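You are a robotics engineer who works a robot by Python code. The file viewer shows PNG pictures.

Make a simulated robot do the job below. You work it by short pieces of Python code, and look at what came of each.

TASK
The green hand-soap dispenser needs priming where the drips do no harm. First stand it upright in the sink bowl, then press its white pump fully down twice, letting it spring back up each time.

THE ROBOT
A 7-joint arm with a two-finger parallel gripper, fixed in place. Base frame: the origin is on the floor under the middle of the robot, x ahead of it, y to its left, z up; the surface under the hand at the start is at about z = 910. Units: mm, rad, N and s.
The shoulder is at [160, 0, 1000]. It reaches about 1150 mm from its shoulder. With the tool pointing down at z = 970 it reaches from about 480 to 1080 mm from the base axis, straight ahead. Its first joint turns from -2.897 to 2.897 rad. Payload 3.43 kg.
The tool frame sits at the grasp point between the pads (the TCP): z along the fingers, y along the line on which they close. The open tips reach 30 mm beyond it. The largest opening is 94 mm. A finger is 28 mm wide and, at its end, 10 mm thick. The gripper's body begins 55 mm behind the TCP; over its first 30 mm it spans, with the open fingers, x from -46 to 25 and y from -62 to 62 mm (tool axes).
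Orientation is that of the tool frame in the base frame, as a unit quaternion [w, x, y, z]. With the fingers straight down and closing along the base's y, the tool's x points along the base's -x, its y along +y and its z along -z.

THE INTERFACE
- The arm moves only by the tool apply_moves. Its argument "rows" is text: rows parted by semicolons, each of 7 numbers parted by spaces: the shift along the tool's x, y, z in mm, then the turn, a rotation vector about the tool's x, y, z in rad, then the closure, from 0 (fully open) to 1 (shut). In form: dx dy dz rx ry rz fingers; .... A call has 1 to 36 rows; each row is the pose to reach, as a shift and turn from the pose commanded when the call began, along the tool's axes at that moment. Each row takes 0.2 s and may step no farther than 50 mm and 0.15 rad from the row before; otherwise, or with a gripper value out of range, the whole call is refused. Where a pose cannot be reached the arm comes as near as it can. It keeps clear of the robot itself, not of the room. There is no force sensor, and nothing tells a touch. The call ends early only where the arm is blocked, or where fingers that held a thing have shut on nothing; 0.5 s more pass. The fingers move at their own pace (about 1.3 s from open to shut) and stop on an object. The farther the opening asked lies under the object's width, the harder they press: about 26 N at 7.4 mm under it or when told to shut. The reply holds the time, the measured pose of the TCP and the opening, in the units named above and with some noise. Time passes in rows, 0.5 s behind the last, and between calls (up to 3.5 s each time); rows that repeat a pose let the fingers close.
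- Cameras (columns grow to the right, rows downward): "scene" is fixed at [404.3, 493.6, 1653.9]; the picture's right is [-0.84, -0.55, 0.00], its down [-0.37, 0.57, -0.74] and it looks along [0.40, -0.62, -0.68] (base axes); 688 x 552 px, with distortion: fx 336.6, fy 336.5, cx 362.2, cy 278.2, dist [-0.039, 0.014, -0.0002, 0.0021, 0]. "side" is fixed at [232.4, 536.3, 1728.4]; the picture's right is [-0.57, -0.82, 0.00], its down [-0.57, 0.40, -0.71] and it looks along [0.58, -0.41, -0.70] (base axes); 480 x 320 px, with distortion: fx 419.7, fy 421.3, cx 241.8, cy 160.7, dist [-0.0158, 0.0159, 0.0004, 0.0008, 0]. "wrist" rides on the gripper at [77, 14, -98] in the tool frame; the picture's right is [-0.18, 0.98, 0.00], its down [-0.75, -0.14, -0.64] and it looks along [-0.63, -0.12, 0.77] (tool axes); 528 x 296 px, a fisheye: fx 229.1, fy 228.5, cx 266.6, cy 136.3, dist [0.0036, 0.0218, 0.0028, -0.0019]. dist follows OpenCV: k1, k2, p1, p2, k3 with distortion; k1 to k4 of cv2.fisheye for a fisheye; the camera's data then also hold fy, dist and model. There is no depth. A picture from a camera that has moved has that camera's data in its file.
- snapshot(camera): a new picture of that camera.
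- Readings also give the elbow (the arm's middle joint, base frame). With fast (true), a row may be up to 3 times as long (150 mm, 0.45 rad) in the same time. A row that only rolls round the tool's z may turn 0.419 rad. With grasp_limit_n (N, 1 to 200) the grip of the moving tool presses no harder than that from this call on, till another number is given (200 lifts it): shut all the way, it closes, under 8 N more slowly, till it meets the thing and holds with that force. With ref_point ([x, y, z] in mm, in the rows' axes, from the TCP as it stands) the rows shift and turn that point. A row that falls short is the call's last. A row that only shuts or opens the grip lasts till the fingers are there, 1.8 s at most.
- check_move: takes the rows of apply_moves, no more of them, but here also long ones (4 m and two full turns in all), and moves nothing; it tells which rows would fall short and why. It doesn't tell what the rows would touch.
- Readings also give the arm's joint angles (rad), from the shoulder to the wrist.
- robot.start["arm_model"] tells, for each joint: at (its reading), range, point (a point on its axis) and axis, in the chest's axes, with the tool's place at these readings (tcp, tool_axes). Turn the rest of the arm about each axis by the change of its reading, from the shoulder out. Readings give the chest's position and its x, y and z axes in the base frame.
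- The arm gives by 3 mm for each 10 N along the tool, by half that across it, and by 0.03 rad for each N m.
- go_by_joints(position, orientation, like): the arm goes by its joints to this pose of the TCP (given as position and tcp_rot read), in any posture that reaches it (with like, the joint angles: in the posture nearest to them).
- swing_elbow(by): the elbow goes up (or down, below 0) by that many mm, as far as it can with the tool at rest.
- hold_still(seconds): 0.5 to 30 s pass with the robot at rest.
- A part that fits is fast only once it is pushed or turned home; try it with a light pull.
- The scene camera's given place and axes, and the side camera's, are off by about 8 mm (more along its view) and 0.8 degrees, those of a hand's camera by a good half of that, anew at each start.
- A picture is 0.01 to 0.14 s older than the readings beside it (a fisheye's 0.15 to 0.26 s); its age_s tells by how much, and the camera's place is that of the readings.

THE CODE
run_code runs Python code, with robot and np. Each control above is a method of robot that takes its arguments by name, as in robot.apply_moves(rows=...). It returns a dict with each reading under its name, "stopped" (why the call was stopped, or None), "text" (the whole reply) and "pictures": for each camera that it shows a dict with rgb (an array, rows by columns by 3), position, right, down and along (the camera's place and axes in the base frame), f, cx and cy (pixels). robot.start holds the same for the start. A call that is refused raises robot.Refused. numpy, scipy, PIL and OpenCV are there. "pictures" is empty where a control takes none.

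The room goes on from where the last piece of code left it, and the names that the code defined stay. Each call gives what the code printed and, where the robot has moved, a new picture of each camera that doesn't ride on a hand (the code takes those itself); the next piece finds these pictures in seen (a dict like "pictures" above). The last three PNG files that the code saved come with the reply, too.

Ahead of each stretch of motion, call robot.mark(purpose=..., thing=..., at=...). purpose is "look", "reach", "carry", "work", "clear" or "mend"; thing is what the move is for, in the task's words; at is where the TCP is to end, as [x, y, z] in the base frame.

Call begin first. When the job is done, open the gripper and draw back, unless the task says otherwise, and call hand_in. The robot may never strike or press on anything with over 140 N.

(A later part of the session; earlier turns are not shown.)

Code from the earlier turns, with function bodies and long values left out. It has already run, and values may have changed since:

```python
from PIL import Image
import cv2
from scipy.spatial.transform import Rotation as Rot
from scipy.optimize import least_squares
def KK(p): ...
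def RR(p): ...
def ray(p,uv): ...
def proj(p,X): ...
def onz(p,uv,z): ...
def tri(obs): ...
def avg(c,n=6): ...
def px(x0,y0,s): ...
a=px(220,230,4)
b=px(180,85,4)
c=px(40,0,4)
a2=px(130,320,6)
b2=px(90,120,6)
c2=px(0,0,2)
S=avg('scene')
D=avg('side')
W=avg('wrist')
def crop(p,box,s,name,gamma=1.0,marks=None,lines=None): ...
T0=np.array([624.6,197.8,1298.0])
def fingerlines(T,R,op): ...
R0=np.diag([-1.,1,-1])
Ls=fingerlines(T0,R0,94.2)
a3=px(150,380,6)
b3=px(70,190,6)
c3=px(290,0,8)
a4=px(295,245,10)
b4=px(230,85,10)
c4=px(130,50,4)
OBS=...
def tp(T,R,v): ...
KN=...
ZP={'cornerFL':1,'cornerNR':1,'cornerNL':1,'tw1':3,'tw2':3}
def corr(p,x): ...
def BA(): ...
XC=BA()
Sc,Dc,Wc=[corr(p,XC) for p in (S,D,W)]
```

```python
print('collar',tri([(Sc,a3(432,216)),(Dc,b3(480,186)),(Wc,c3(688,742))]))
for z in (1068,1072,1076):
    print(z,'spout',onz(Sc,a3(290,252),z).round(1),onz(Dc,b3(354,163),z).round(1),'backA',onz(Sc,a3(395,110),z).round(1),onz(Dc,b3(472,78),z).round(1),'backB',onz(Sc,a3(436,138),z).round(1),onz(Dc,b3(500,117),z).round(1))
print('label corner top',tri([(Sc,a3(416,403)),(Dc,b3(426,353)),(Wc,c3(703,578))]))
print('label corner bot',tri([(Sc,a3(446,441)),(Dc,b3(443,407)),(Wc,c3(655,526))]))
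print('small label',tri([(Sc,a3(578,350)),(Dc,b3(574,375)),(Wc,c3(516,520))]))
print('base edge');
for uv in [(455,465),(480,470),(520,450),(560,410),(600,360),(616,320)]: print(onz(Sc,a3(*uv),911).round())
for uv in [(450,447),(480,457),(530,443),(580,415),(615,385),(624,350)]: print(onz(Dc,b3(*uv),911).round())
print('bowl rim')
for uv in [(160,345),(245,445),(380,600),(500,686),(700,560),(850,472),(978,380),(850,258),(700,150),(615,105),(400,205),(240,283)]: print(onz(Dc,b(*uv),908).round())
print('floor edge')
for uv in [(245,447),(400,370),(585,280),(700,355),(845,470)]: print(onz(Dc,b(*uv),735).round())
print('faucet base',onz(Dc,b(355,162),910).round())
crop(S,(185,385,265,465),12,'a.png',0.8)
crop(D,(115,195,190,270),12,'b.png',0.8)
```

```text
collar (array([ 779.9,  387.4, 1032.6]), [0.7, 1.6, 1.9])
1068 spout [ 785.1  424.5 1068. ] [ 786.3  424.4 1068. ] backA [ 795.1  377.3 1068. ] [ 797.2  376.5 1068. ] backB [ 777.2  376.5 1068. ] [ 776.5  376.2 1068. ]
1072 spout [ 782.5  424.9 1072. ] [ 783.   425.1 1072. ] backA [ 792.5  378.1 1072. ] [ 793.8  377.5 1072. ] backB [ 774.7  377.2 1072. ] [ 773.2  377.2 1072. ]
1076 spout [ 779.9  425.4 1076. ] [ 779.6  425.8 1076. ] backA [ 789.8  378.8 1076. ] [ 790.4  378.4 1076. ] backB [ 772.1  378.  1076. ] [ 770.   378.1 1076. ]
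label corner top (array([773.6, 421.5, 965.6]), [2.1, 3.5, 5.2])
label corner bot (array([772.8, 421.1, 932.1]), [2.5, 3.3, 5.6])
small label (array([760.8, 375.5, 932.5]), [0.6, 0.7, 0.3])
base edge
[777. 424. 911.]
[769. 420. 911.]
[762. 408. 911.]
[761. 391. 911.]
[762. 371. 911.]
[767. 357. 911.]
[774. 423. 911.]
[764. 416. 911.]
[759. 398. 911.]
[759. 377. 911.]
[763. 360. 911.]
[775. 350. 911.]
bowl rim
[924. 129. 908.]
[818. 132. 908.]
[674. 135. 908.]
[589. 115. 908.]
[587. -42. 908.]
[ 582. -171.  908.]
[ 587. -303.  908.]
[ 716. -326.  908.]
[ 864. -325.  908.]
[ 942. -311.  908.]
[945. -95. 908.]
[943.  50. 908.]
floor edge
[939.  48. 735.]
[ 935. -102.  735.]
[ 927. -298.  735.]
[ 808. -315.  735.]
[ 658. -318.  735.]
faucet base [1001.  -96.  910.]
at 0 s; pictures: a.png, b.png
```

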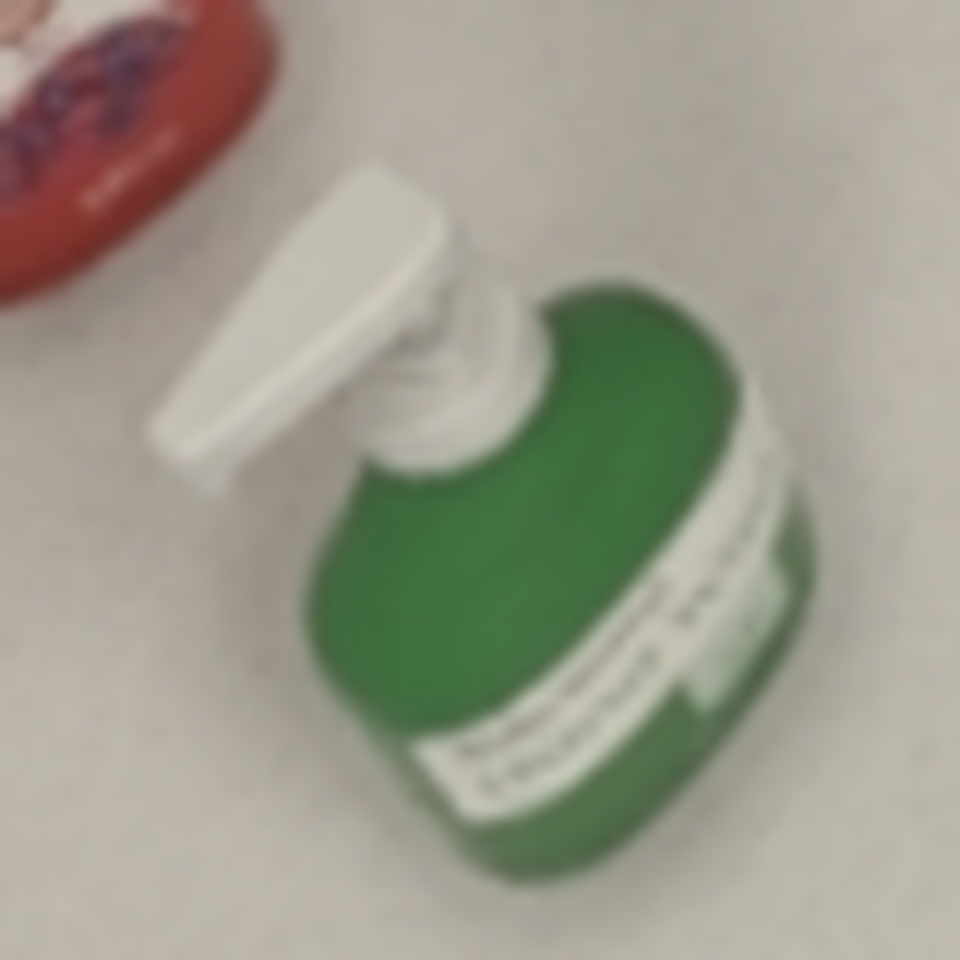

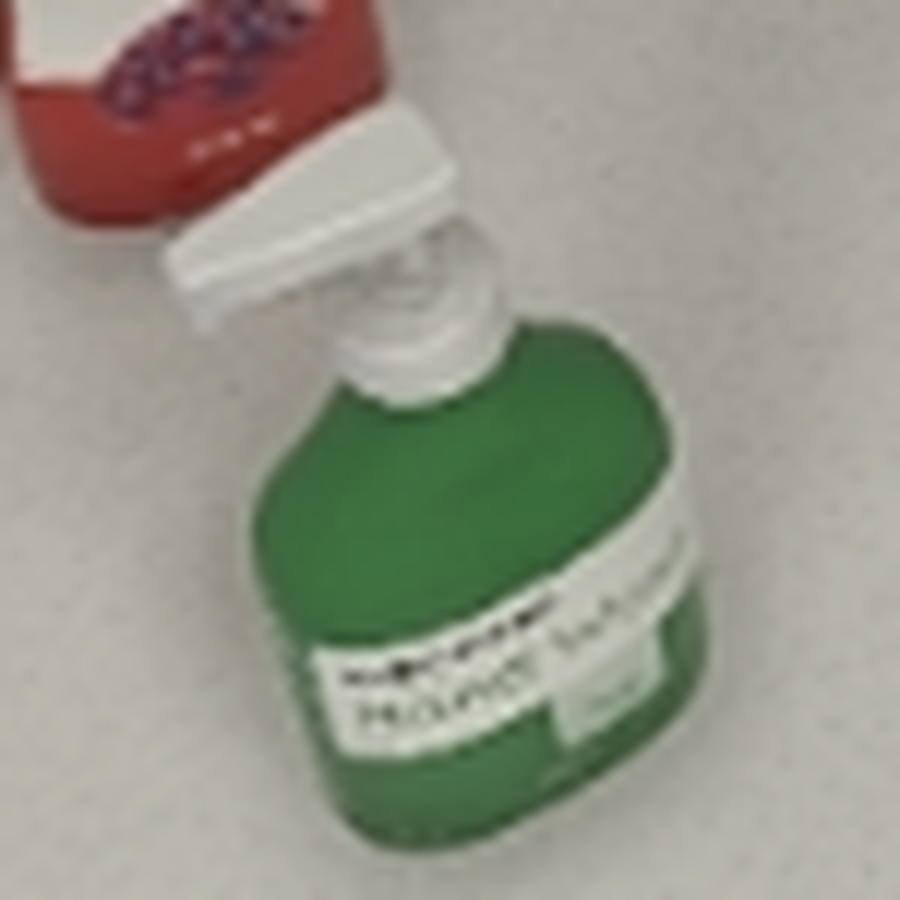

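```python
def ring(cx,cy,z,ax,ay,n=2.0,yaw=0,N=48):
    t=np.linspace(0,2*np.pi,N+1);x=ax*np.sign(np.cos(t))*np.abs(np.cos(t))**(2/n);y=ay*np.sign(np.sin(t))*np.abs(np.sin(t))**(2/n)
    return np.c_[cx+x*np.cos(yaw)-y*np.sin(yaw),cy+x*np.sin(yaw)+y*np.cos(yaw),np.full(N+1,z)]
cx,cy=782,387
Ls=[ring(cx,cy,z,ax,ay,n) for z,ax,ay,n in [(912,23,38,2.6),(965,24,40,2.6),(990,24,39,2.6),(1017,14.5,14.5,2),(1032,14.5,14.5,2),(1072,3,3,2)]]
crop(Sc,(185,385,265,465),10,'a.png',0.8,lines=Ls)
crop(Dc,(115,195,190,270),10,'b.png',0.8,lines=Ls)
crop(Wc,(330,45,410,120),10,'c.png',0.8,lines=Ls)
```

```text
at 0 s; pictures: a.png, b.png, c.png
```

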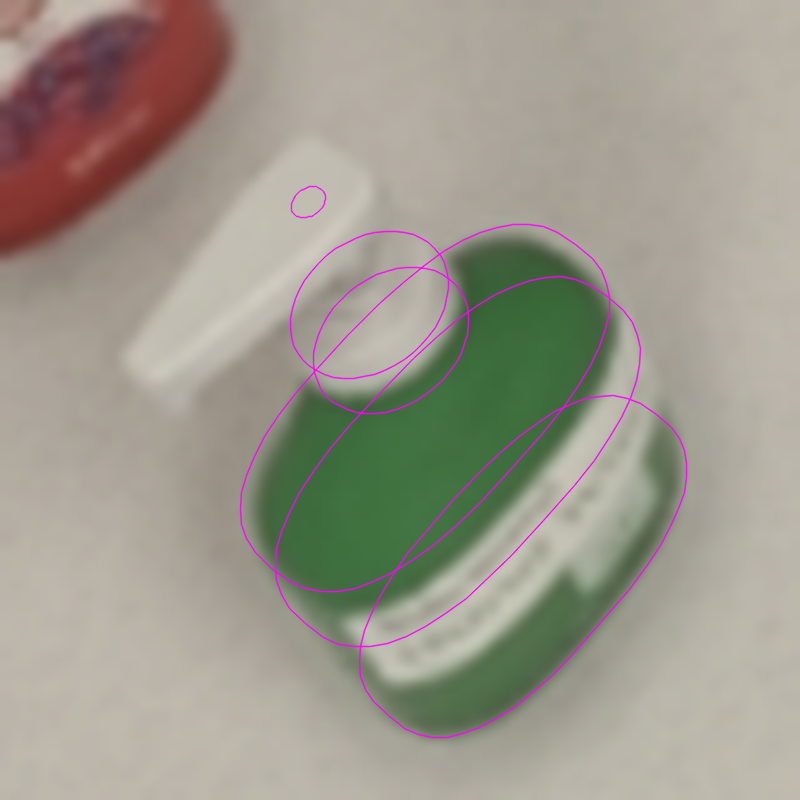

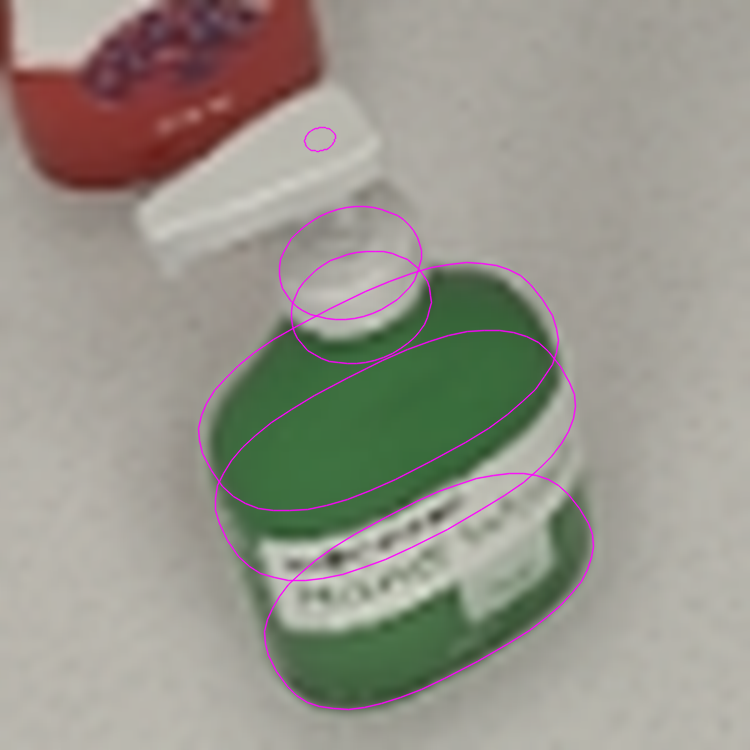

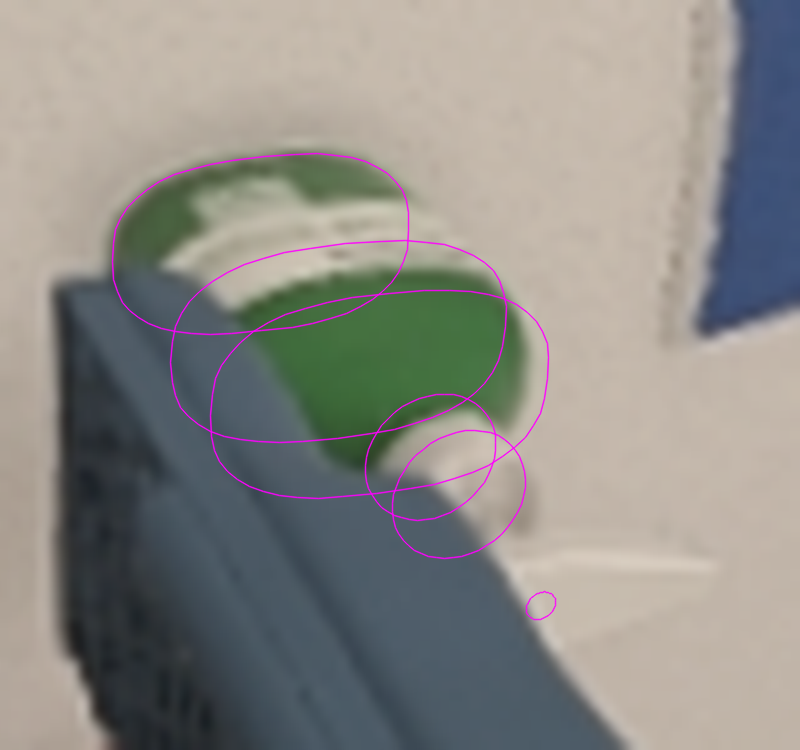

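```python
r=robot.snapshot(camera='wrist');print({k:v for k,v in r.items() if k!='pictures'})
def ony(p,uv,y):
    o,d=ray(p,uv); return o+d*(y-o[1])/d[1]
b5=px(220,20,6);a5=px(270,170,6)
for uv in [(560,160),(605,260),(615,360),(610,480)]: print(ony(Dc,b5(*uv),-96).round())
for uv in [(180,530),(150,220),(190,125)]: print(ony(Sc,a5(*uv),-96).round())
print(ony(Wc,c(390,655),-96))
from scipy.spatial.transform import Slerp
from scipy.interpolate import CubicSpline
CMD={'p':np.array([625.0,197.7,1297.8]),'R':R0.copy(),'g':0.0}
def mkrows(poses):
    out=[]
    for p,R,g in poses:
        d=CMD['R'].T@(np.array(p,float)-CMD['p']);rv=Rot.from_matrix(CMD['R'].T@R).as_rotvec()
        out.append(' '.join('%.2f'%v for v in d)+' '+' '.join('%.4f'%v for v in rv)+' %.3f'%g)
    return '; '.join(out)
def show(r): print({k:r.get(k) for k in ['stopped','clock','position','tcp_rot','opening','joint angles','elbow']})
def run(poses,**kw):
    r=robot.apply_moves(rows=mkrows(poses),**kw)
    CMD['p']=np.array(poses[-1][0],float);CMD['R']=poses[-1][1];CMD['g']=poses[-1][2]
    show(r);print('cmd',CMD['p'].round(1),'err',(np.array(r['position'])-CMD['p']).round(1))
    if r['stopped']: print(r['text'])
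    return r
def ease(t): return .5-.5*np.cos(np.pi*np.clip(t,0,1))
def bez(ctrl,n,R1=None,g1=None,rspan=(0,1),gspan=(0,1)):
    from math import comb
    C=np.array([CMD['p']]+[np.array(c,float) for c in ctrl]);m=len(C)-1
    u=np.linspace(0,1,600);pts=sum(comb(m,i)*(u**i*(1-u)**(m-i))[:,None]*C[i] for i in range(m+1))
    s=np.r_[0,np.cumsum(np.linalg.norm(np.diff(pts,axis=0),axis=1))]
    R1=CMD['R'] if R1 is None else R1;g1=CMD['g'] if g1 is None else g1
    sl=Slerp([0,1],Rot.from_matrix([CMD['R'],R1]));out=[]
    for k in range(1,n+1):
        t=k/n;e=ease(t)*s[-1]
        out.append((np.array([np.interp(e,s,pts[:,j]) for j in range(3)]),sl(ease((t-rspan[0])/(rspan[1]-rspan[0]))).as_matrix(),CMD['g']+(g1-CMD['g'])*np.clip((t-gspan[0])/(gspan[1]-gspan[0]),0,1)))
    return out
RG=Rot.from_euler('z',np.pi/2+0.01).as_matrix()@R0
path=bez([[740,335,1290],[782,387,1230],[782,387,1135]],17,RG,0.3)
print(robot.check_move(rows=mkrows(path))['text'])
print(robot.check_move(rows=mkrows([([782,387,1135],RG,0),([782,387,1050],RG,0),([720,30,1100],RG,0),([720,30,865],RG,0)]))['text'])
```

```text
{'stopped': None, 'text': 'taken', 'taken': ''}
[ 859.  -96. 1241.]
[ 828.  -96. 1213.]
[ 815.  -96. 1175.]
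[ 807.  -96. 1122.]
[1005.  -96.  988.]
[ 996.  -96. 1174.]
[ 964.  -96. 1231.]
[ 801.23478366  -96.         1116.45162663]
every row is in reach
every row is in reach
at 0 s; pictures: scene, side
```

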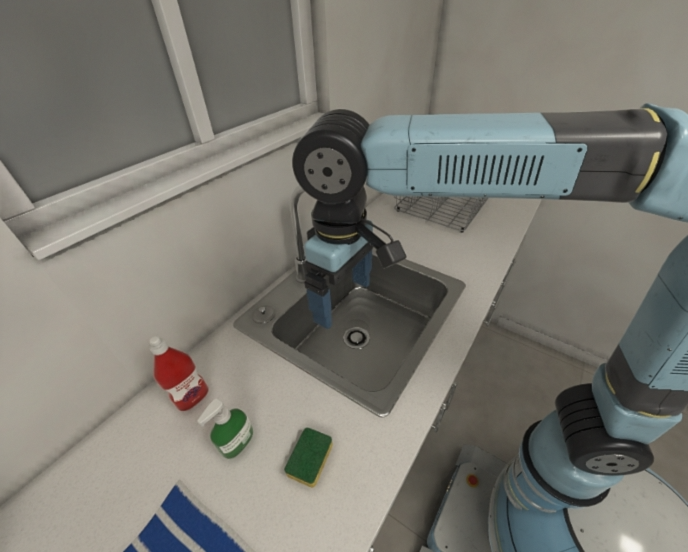

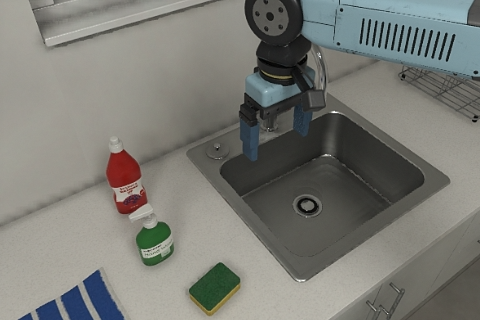

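```python
robot.mark(purpose='reach',thing='green hand-soap dispenser',at=[782,387,1051])
r1=run(path)
W1=avg('wrist');S1=avg('scene');D1=avg('side');W1['cam']=2;S1['cam']=0;D1['cam']=1
W1c,S1c,D1c=[corr(p,XC) for p in (W1,S1,D1)]
print(W1['position'],RG.T@(W1['position']-r1['position']))
Ls=[ring(cx,cy,z,ax,ay,n) for z,ax,ay,n in [(912,23,38,2.6),(975,24,39,2.6),(1024,14,14,2),(1040,14,14,2),(1072,3,3,2)]]
crop(W1c,(0,0,528,296),2,'a.png',0.8)
crop(W1c,(200,30,360,170),7,'b.png',0.8,lines=Ls)
crop(W1c,(200,30,360,170),7,'c.png',0.8)
```

```text
{'stopped': None, 'clock': 4.7, 'position': [783.3, 385.7, 1136.1], 'tcp_rot': [-0.001, 0.711, -0.704, 0.0], 'opening': 67.1, 'joint angles': [-0.386, 0.552, 0.276, 1.271, -0.147, 1.339, -0.925], 'elbow': [429.6, 121.7, 1403.8]}
cmd [ 782.  387. 1135.] err [ 1.3 -1.3  1.1]
[ 770.6  308.7 1232.2] [ 76.86915215  13.46935217 -96.1       ]
at 5 s; pictures: scene, side, a.png, b.png, c.png
```

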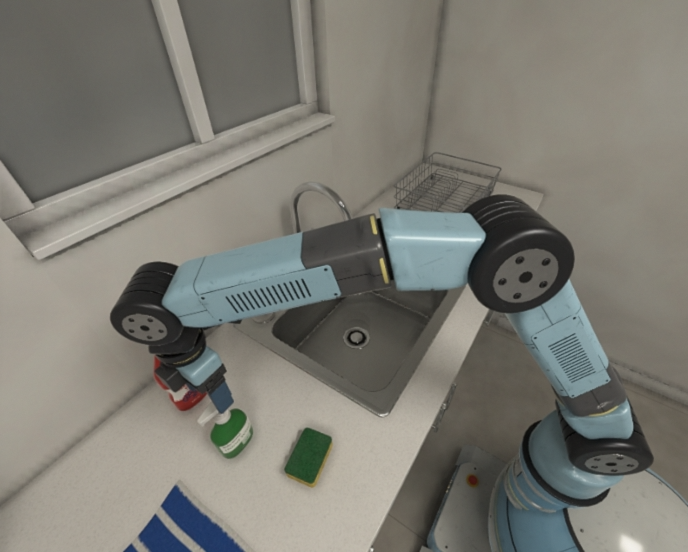

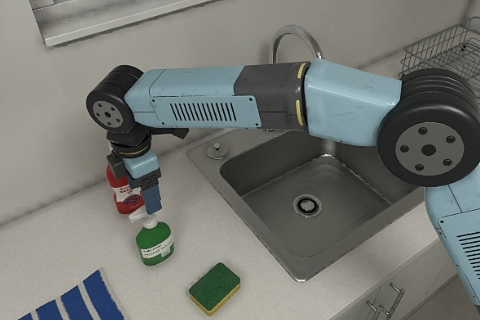

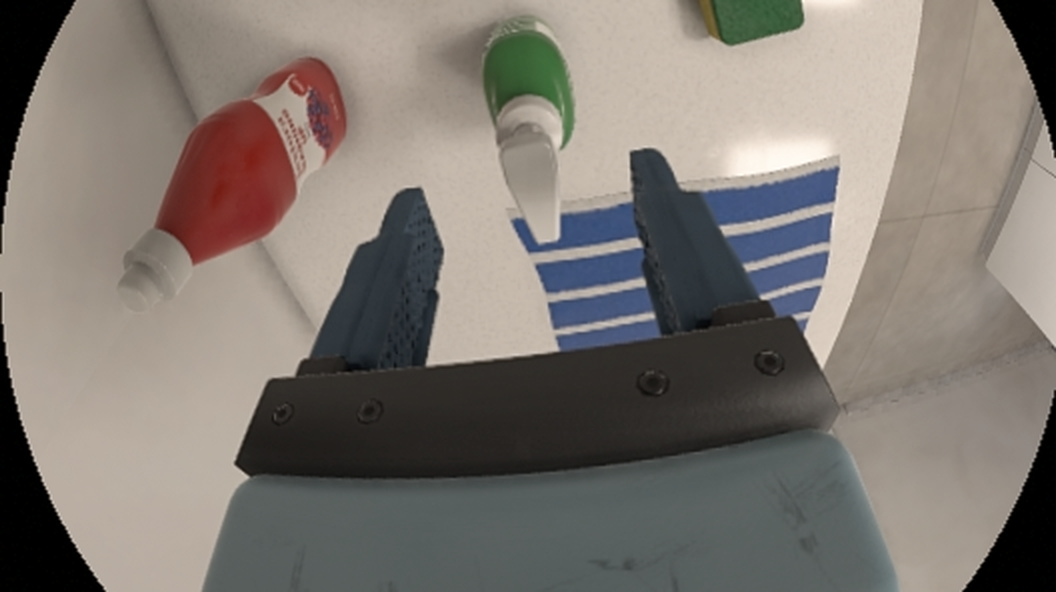

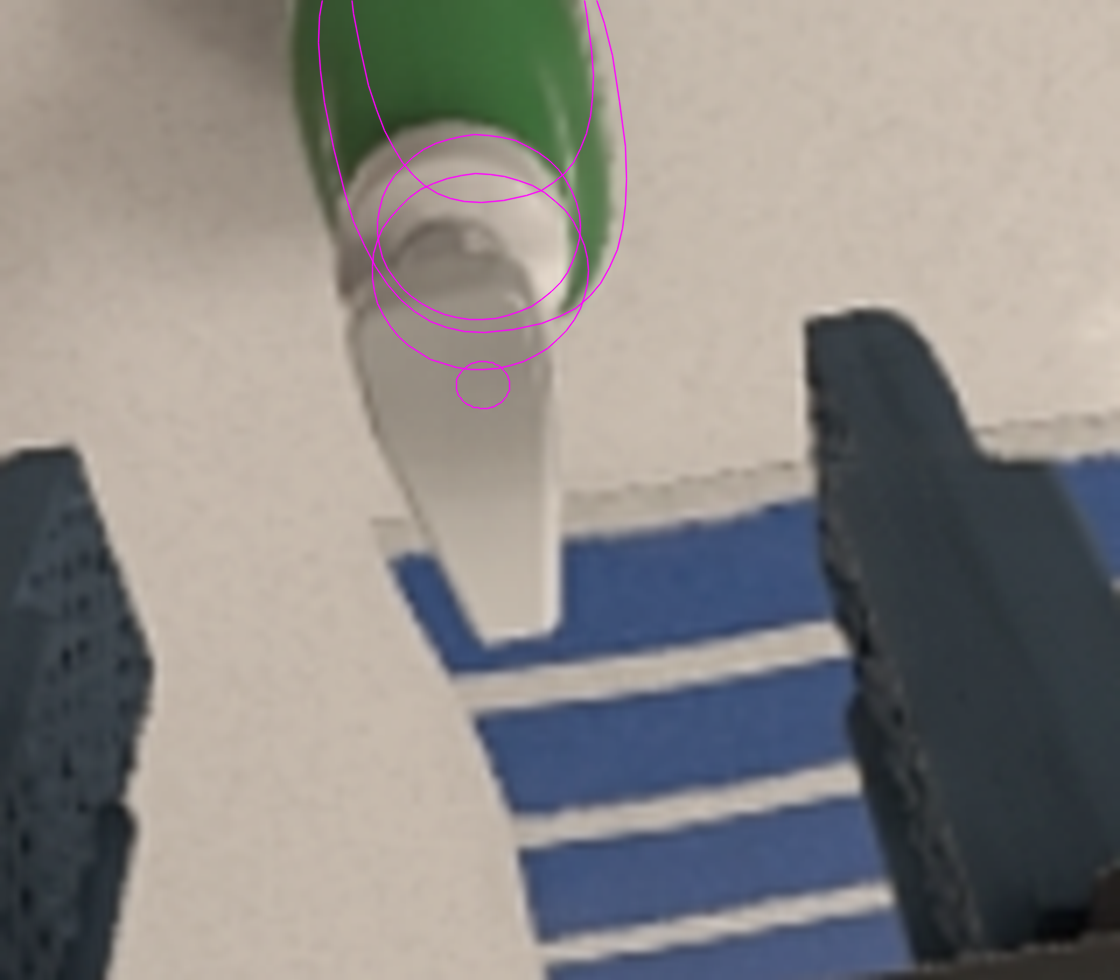

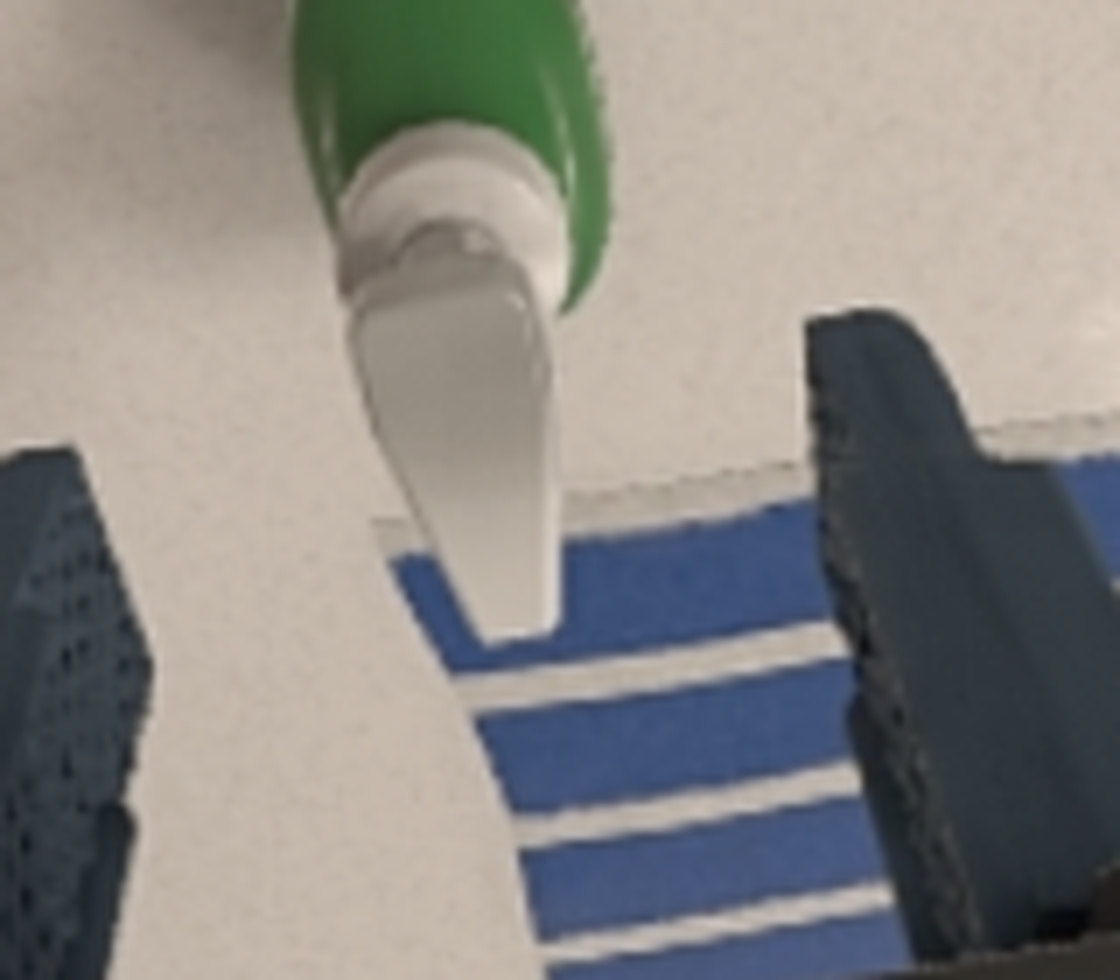

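```python
RM=R0.T@RR(W); U,_,Vt=np.linalg.svd(RM);RM=U@Vt
def mount(p,T,R):
    q=dict(p);q['rawpos']=p.get('rawpos',p['position']);q['position']=np.array(T,float)+R@np.array([77,14,-98.]);q['cam']=2;return q
print(Rot.from_matrix(RR(W1)@RM.T@RG.T).as_rotvec())
T1=np.array([782.5,386.5,1135.5])
W.update(mount(W,T0,R0));W1.update(mount(W1,T1,RG))
Ls=fingerlines(T1,RG,67)
crop(S1c,(175,360,265,440),10,'a.png',0.7,lines=Ls)
crop(D1c,(110,160,190,240),10,'b.png',0.7,lines=Ls)
crop(W1,(230,0,430,130),6,'c.png',0.8)
```

```text
[ 0.00110848 -0.00049829 -0.00034849]
at 5 s; pictures: a.png, b.png, c.png
```

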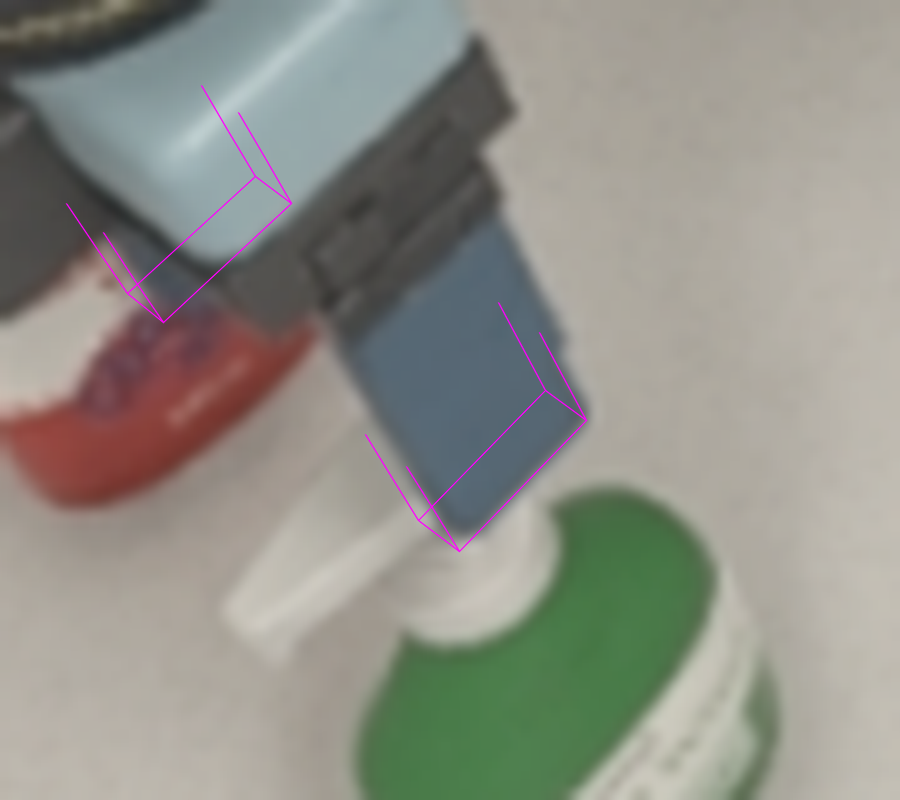

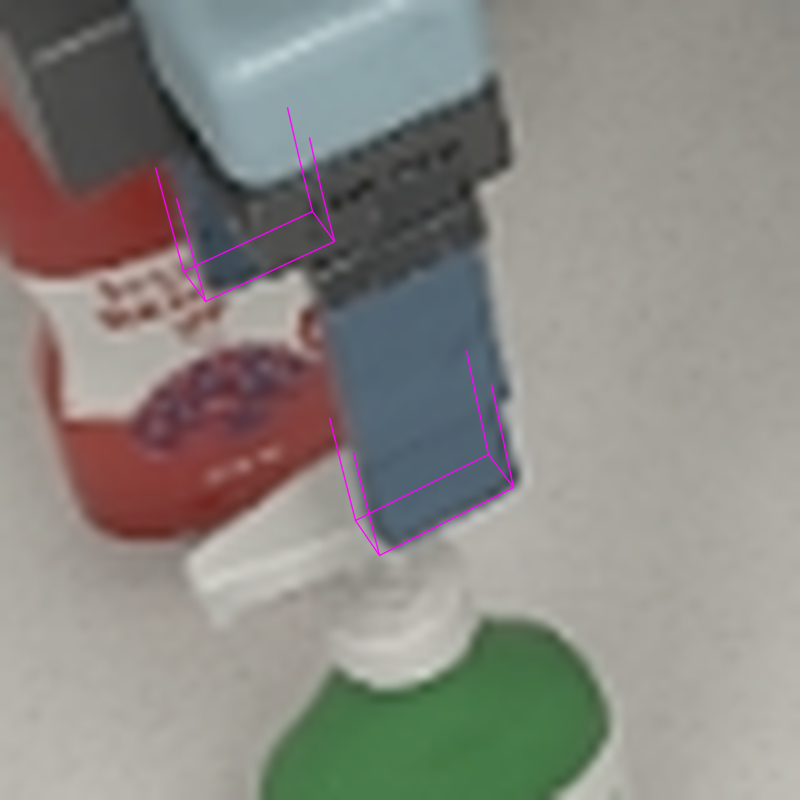

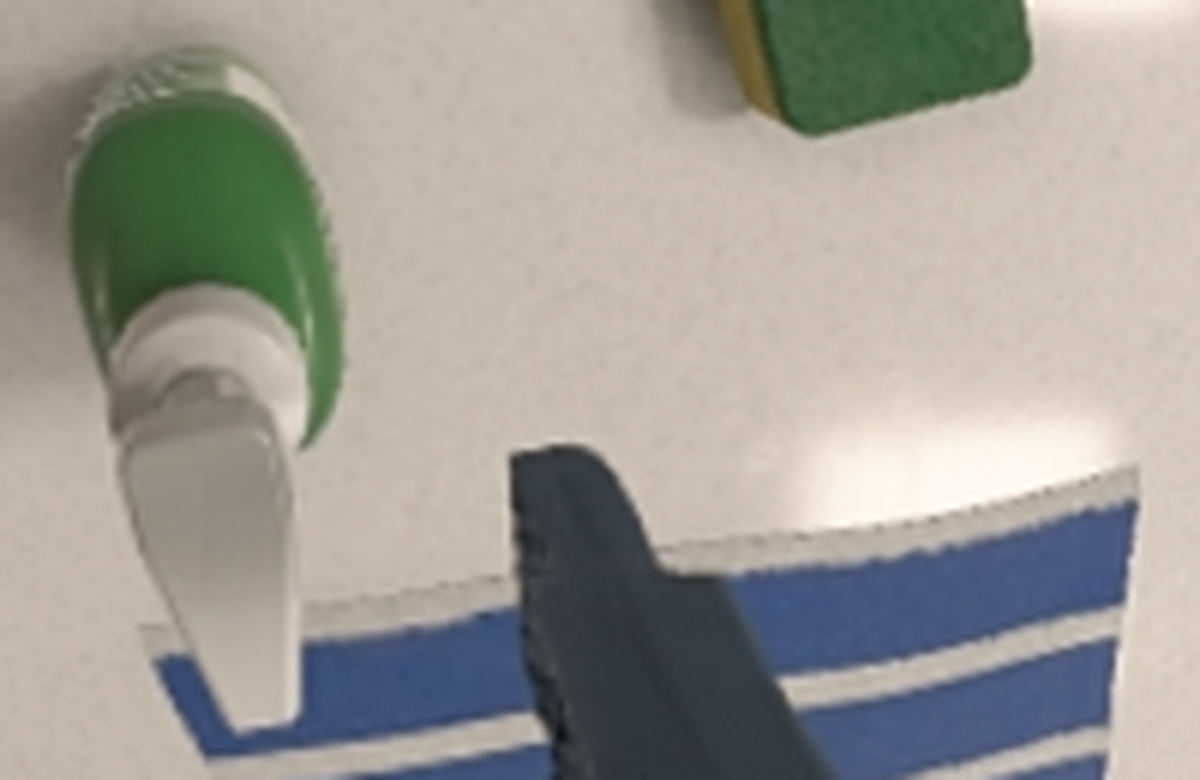

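```python
a6=px(175,360,10);b6=px(110,160,10);c6=px(230,0,6);c7=px(200,30,7)
OBS['spout'].append((W1,c6(266,727)))
OBS['sp2'].append((W1,c6(803,134)));OBS['sp4'].append((W1,c6(1028,76)))
OBS['tw1'].append((W1,c6(152,659)));OBS['tw2'].append((W1,c7(450,675)));OBS['tw3'].append((W1,c7(475,717)))
OBS['redtop'].append((W1,c2(133,294)))
OBS['backA']=[(S,a3(395,111)),(D,b3(472,79)),(W1,c7(362,315))]
OBS['backB']=[(S,a3(434,138)),(D,b3(498,117)),(W1,c7(525,290))]
KN+=[(S,a6(461,544),tp(T1,RG,[-14,43.5,30])),(S,a6(589,414),tp(T1,RG,[14,43.5,30])),(D,b6(387,553),tp(T1,RG,[-14,43.5,30])),(D,b6(521,485),tp(T1,RG,[14,43.5,30])),(D,b6(208,294),tp(T1,RG,[-14,-33.5,30])),
(W1,c7(76,444),tp(T1,RG,[14,-33.4,30])),(W1,c7(155,660),tp(T1,RG,[-14,-33.4,30])),(W1,c7(804,320),tp(T1,RG,[14,33.4,30]))]
XC=BA()
Sc,Dc,Wc,W1c,S1c,D1c=[corr(p,XC) for p in (S,D,W,W1,S1,D1)]
for z in (1026,1033,1040): print(z,[onz(W1c,c7(*uv),z).round(1) for uv in [(335,255),(571,255),(452,119),(452,150)]])
print([onz(W1c,c7(*uv),1068).round(1) for uv in [(355,385),(553,360)]])
```

```text
cost 18.533467349762084 166 max 2.295339054541987
[[ 2.2475 -1.4373  3.7935 -0.0009  0.0114 -0.0006]
 [-0.4887 -5.0082  2.2694 -0.0015 -0.0043 -0.006 ]
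 [-0.0439  0.6021 -1.3364 -0.0012  0.0115  0.0015]] 905.9595814844679 2.1193550286597107
drain [797.9 -98.4 727.6] [ 5.6  6.7 12. ]
plug [997.7  94.1 927.4] [5.9 3.1 6.7]
cornerFL [1042.   169.   906.7] [2.7 1.8 2.6]
cornerNR [ 544.8 -354.7  907. ] [2.3 3.6 2.5]
cornerNL [544.2 167.3 906.9] [1.5 1.7 2.6]
spout [ 781.3  426.8 1072.8] [0.6 0.7 1.2]
redtop [ 947.4  377.5 1130.8] [1.7 0.9 1.3]
sp1 [666.6 293.2 940.1] [1.4 0.8 3.1]
sp2 [648.1 381.6 937. ] [0.6 0.6 1.6]
sp3 [610.  279.7 935.1] [1.2 0.8 2.9]
sp4 [589.4 368.9 935.9] [0.7 0.6 1.6]
tw1 [820.9 516.1 908.9] [1.1 1.  2.1]
tw2 [812.8 554.3 909. ] [1. 1. 2.]
tw3 [808.6 566.9 911.4] [1.1 1.3 2.3]
backA [ 791.7  380.  1072.8] [0.6 0.6 1.4]
backB [ 773.6  379.8 1073.2] [0.5 0.6 1.4]
1026 [array([ 800.1,  390.6, 1026. ]), array([ 767.8,  396.3, 1026. ]), array([ 780.7,  373.8, 1026. ]), array([ 781.4,  378.2, 1026. ])]
1033 [array([ 799. ,  387.9, 1033. ]), array([ 767.9,  393.4, 1033. ]), array([ 780.3,  371.6, 1033. ]), array([ 781. ,  375.9, 1033. ])]
1040 [array([ 798. ,  385.1, 1040. ]), array([ 767.9,  390.4, 1040. ]), array([ 779.9,  369.5, 1040. ]), array([ 780.6,  373.6, 1040. ])]
[array([ 795. ,  390.7, 1068. ]), array([ 772. ,  391.5, 1068. ])]
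at 5 s; pictures: none, as the robot has not moved
```

```python
RG=Rot.from_euler('z',np.pi/2+0.025).as_matrix()@R0
G=np.array([782.3,389.3,1053.0])
robot.mark(purpose='reach',thing='green hand-soap dispenser',at=list(G))
path=bez([[782.3,389.3,1110],G],6,RG,0.42)
path+=[(G,RG,1.0)]
r2=run(path)
W2=avg('wrist',3);S2=avg('scene',3);D2=avg('side',3)
crop(W2,(130,0,400,200),4,'a.png',0.8)
crop(S2,(175,370,275,470),8,'b.png',0.8)
crop(D2,(110,175,200,275),8,'c.png',0.8)
```

```text
{'stopped': None, 'clock': 7.2, 'position': [782.7, 388.4, 1053.0], 'tcp_rot': [0.002, 0.714, -0.7, -0.001], 'opening': 30.4, 'joint angles': [-0.384, 0.597, 0.272, 1.388, -0.162, 1.183, -0.918], 'elbow': [446.2, 127.7, 1389.7]}
cmd [ 782.3  389.3 1053. ] err [ 0.4 -0.9  0. ]
at 7 s; pictures: scene, side, a.png, b.png, c.png
```

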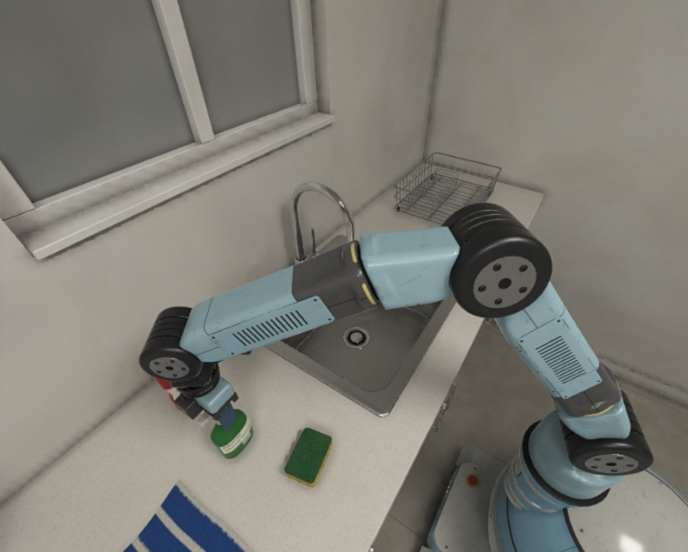

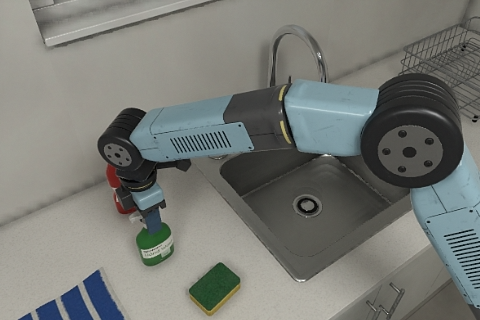

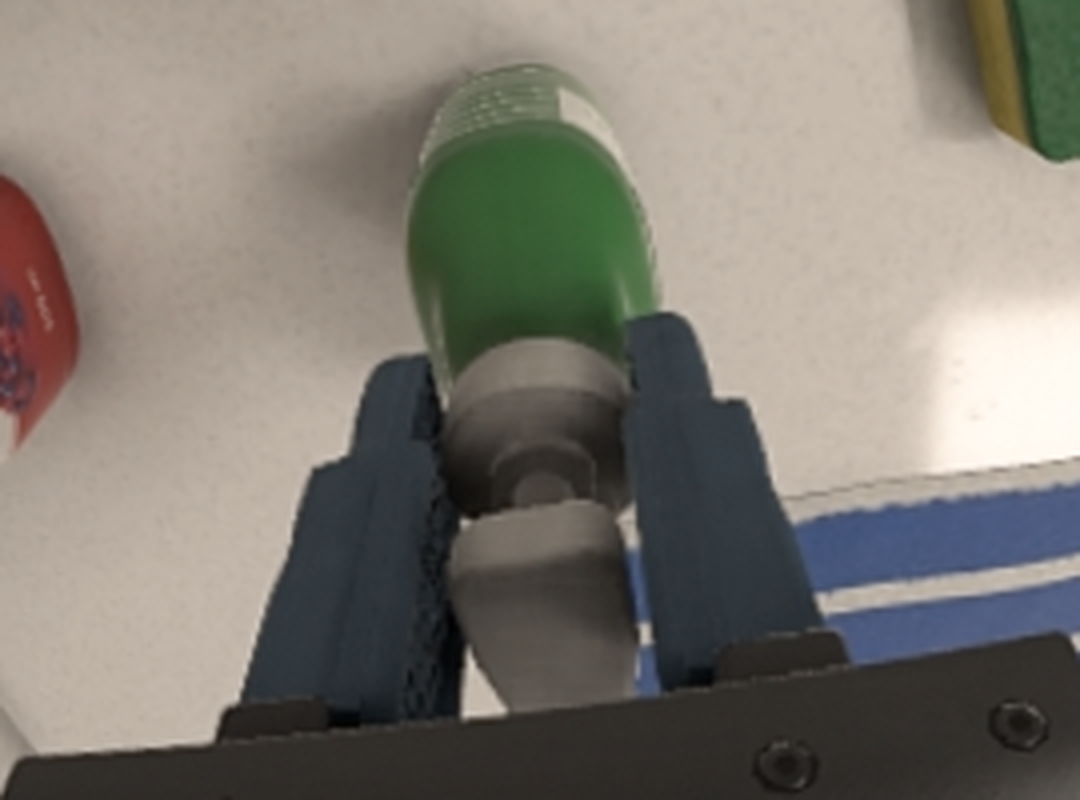

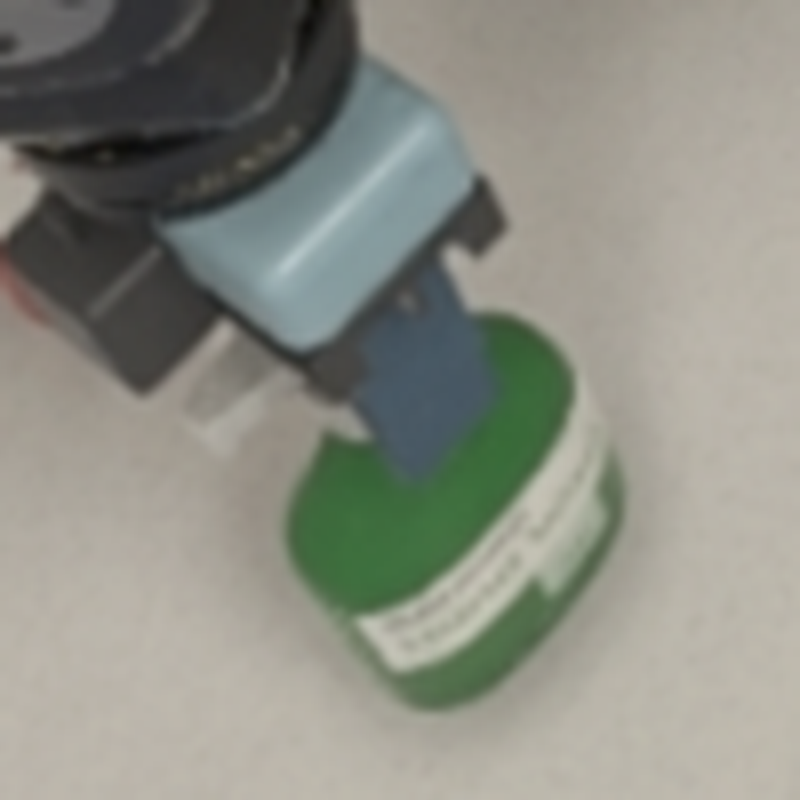

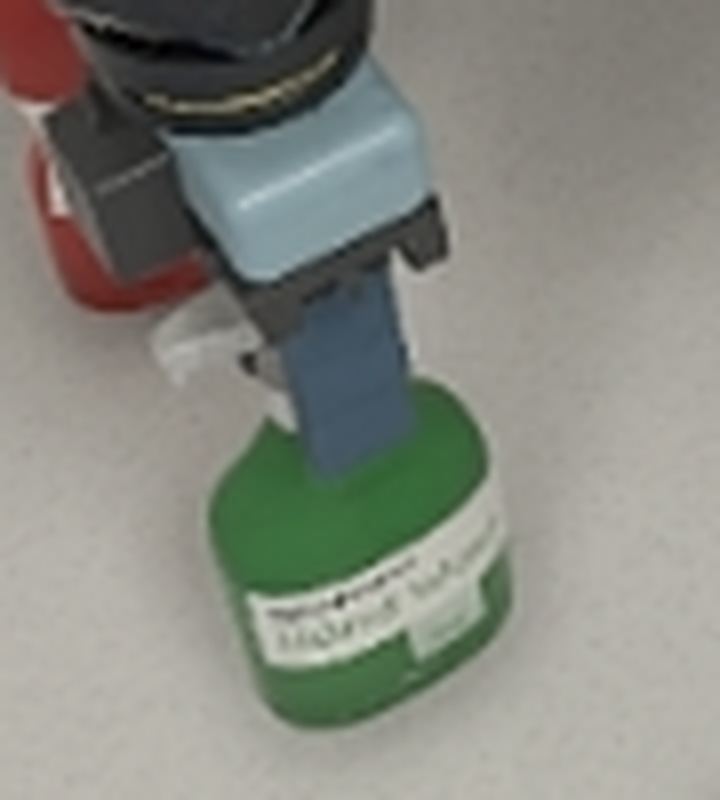

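```python
PX,PY=725,25
path=bez([[782.3,389.3,1170],[765,260,1130],[PX,PY,1170],[PX,PY,1130],[PX,PY,1050],[PX,PY,925]],24)
pp=np.array([p for p,_,_ in path]);print(pp.round());st=np.linalg.norm(np.diff(pp,axis=0),axis=1).max();print(st)
assert st<49 and all(p[1]<60 for p in pp[4:] if p[2]<1070)
robot.mark(purpose='carry',thing='green hand-soap dispenser',at=[PX,PY,875])
r3=run(path)
W3=avg('wrist');S3=avg('scene',3);D3=avg('side',3)
crop(W3,(130,0,400,200),4,'a.png',0.8)
crop(W3,(0,0,528,296),2,'b.png',0.7)
crop(D3,(200,110,380,290),5,'c.png',0.7)
```

```text
[[ 782.  389. 1055.]
 [ 782.  389. 1063.]
 [ 782.  387. 1075.]
 [ 781.  381. 1090.]
 [ 779.  368. 1106.]
 [ 776.  347. 1120.]
 [ 772.  321. 1129.]
 [ 768.  290. 1135.]
 [ 762.  257. 1139.]
 [ 757.  222. 1141.]
 [ 751.  185. 1141.]
 [ 745.  148. 1139.]
 [ 739.  111. 1132.]
 [ 734.   77. 1120.]
 [ 729.   49. 1098.]
 [ 726.   34. 1069.]
 [ 725.   28. 1038.]
 [ 725.   26. 1010.]
 [ 725.   25.  985.]
 [ 725.   25.  964.]
 [ 725.   25.  947.]
 [ 725.   25.  935.]
 [ 725.   25.  927.]
 [ 725.   25.  925.]]
37.67617111651722
{'stopped': None, 'clock': 12.3, 'position': [725.9, 25.2, 924.8], 'tcp_rot': [0.002, 0.714, -0.7, -0.001], 'opening': 30.3, 'joint angles': [0.066, 0.426, 0.136, 2.0, -0.087, 0.723, -1.47], 'elbow': [406.4, -10.2, 1437.7]}
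cmd [725.  25. 925.] err [ 0.9  0.2 -0.2]
at 12 s; pictures: scene, side, a.png, b.png, c.png
```

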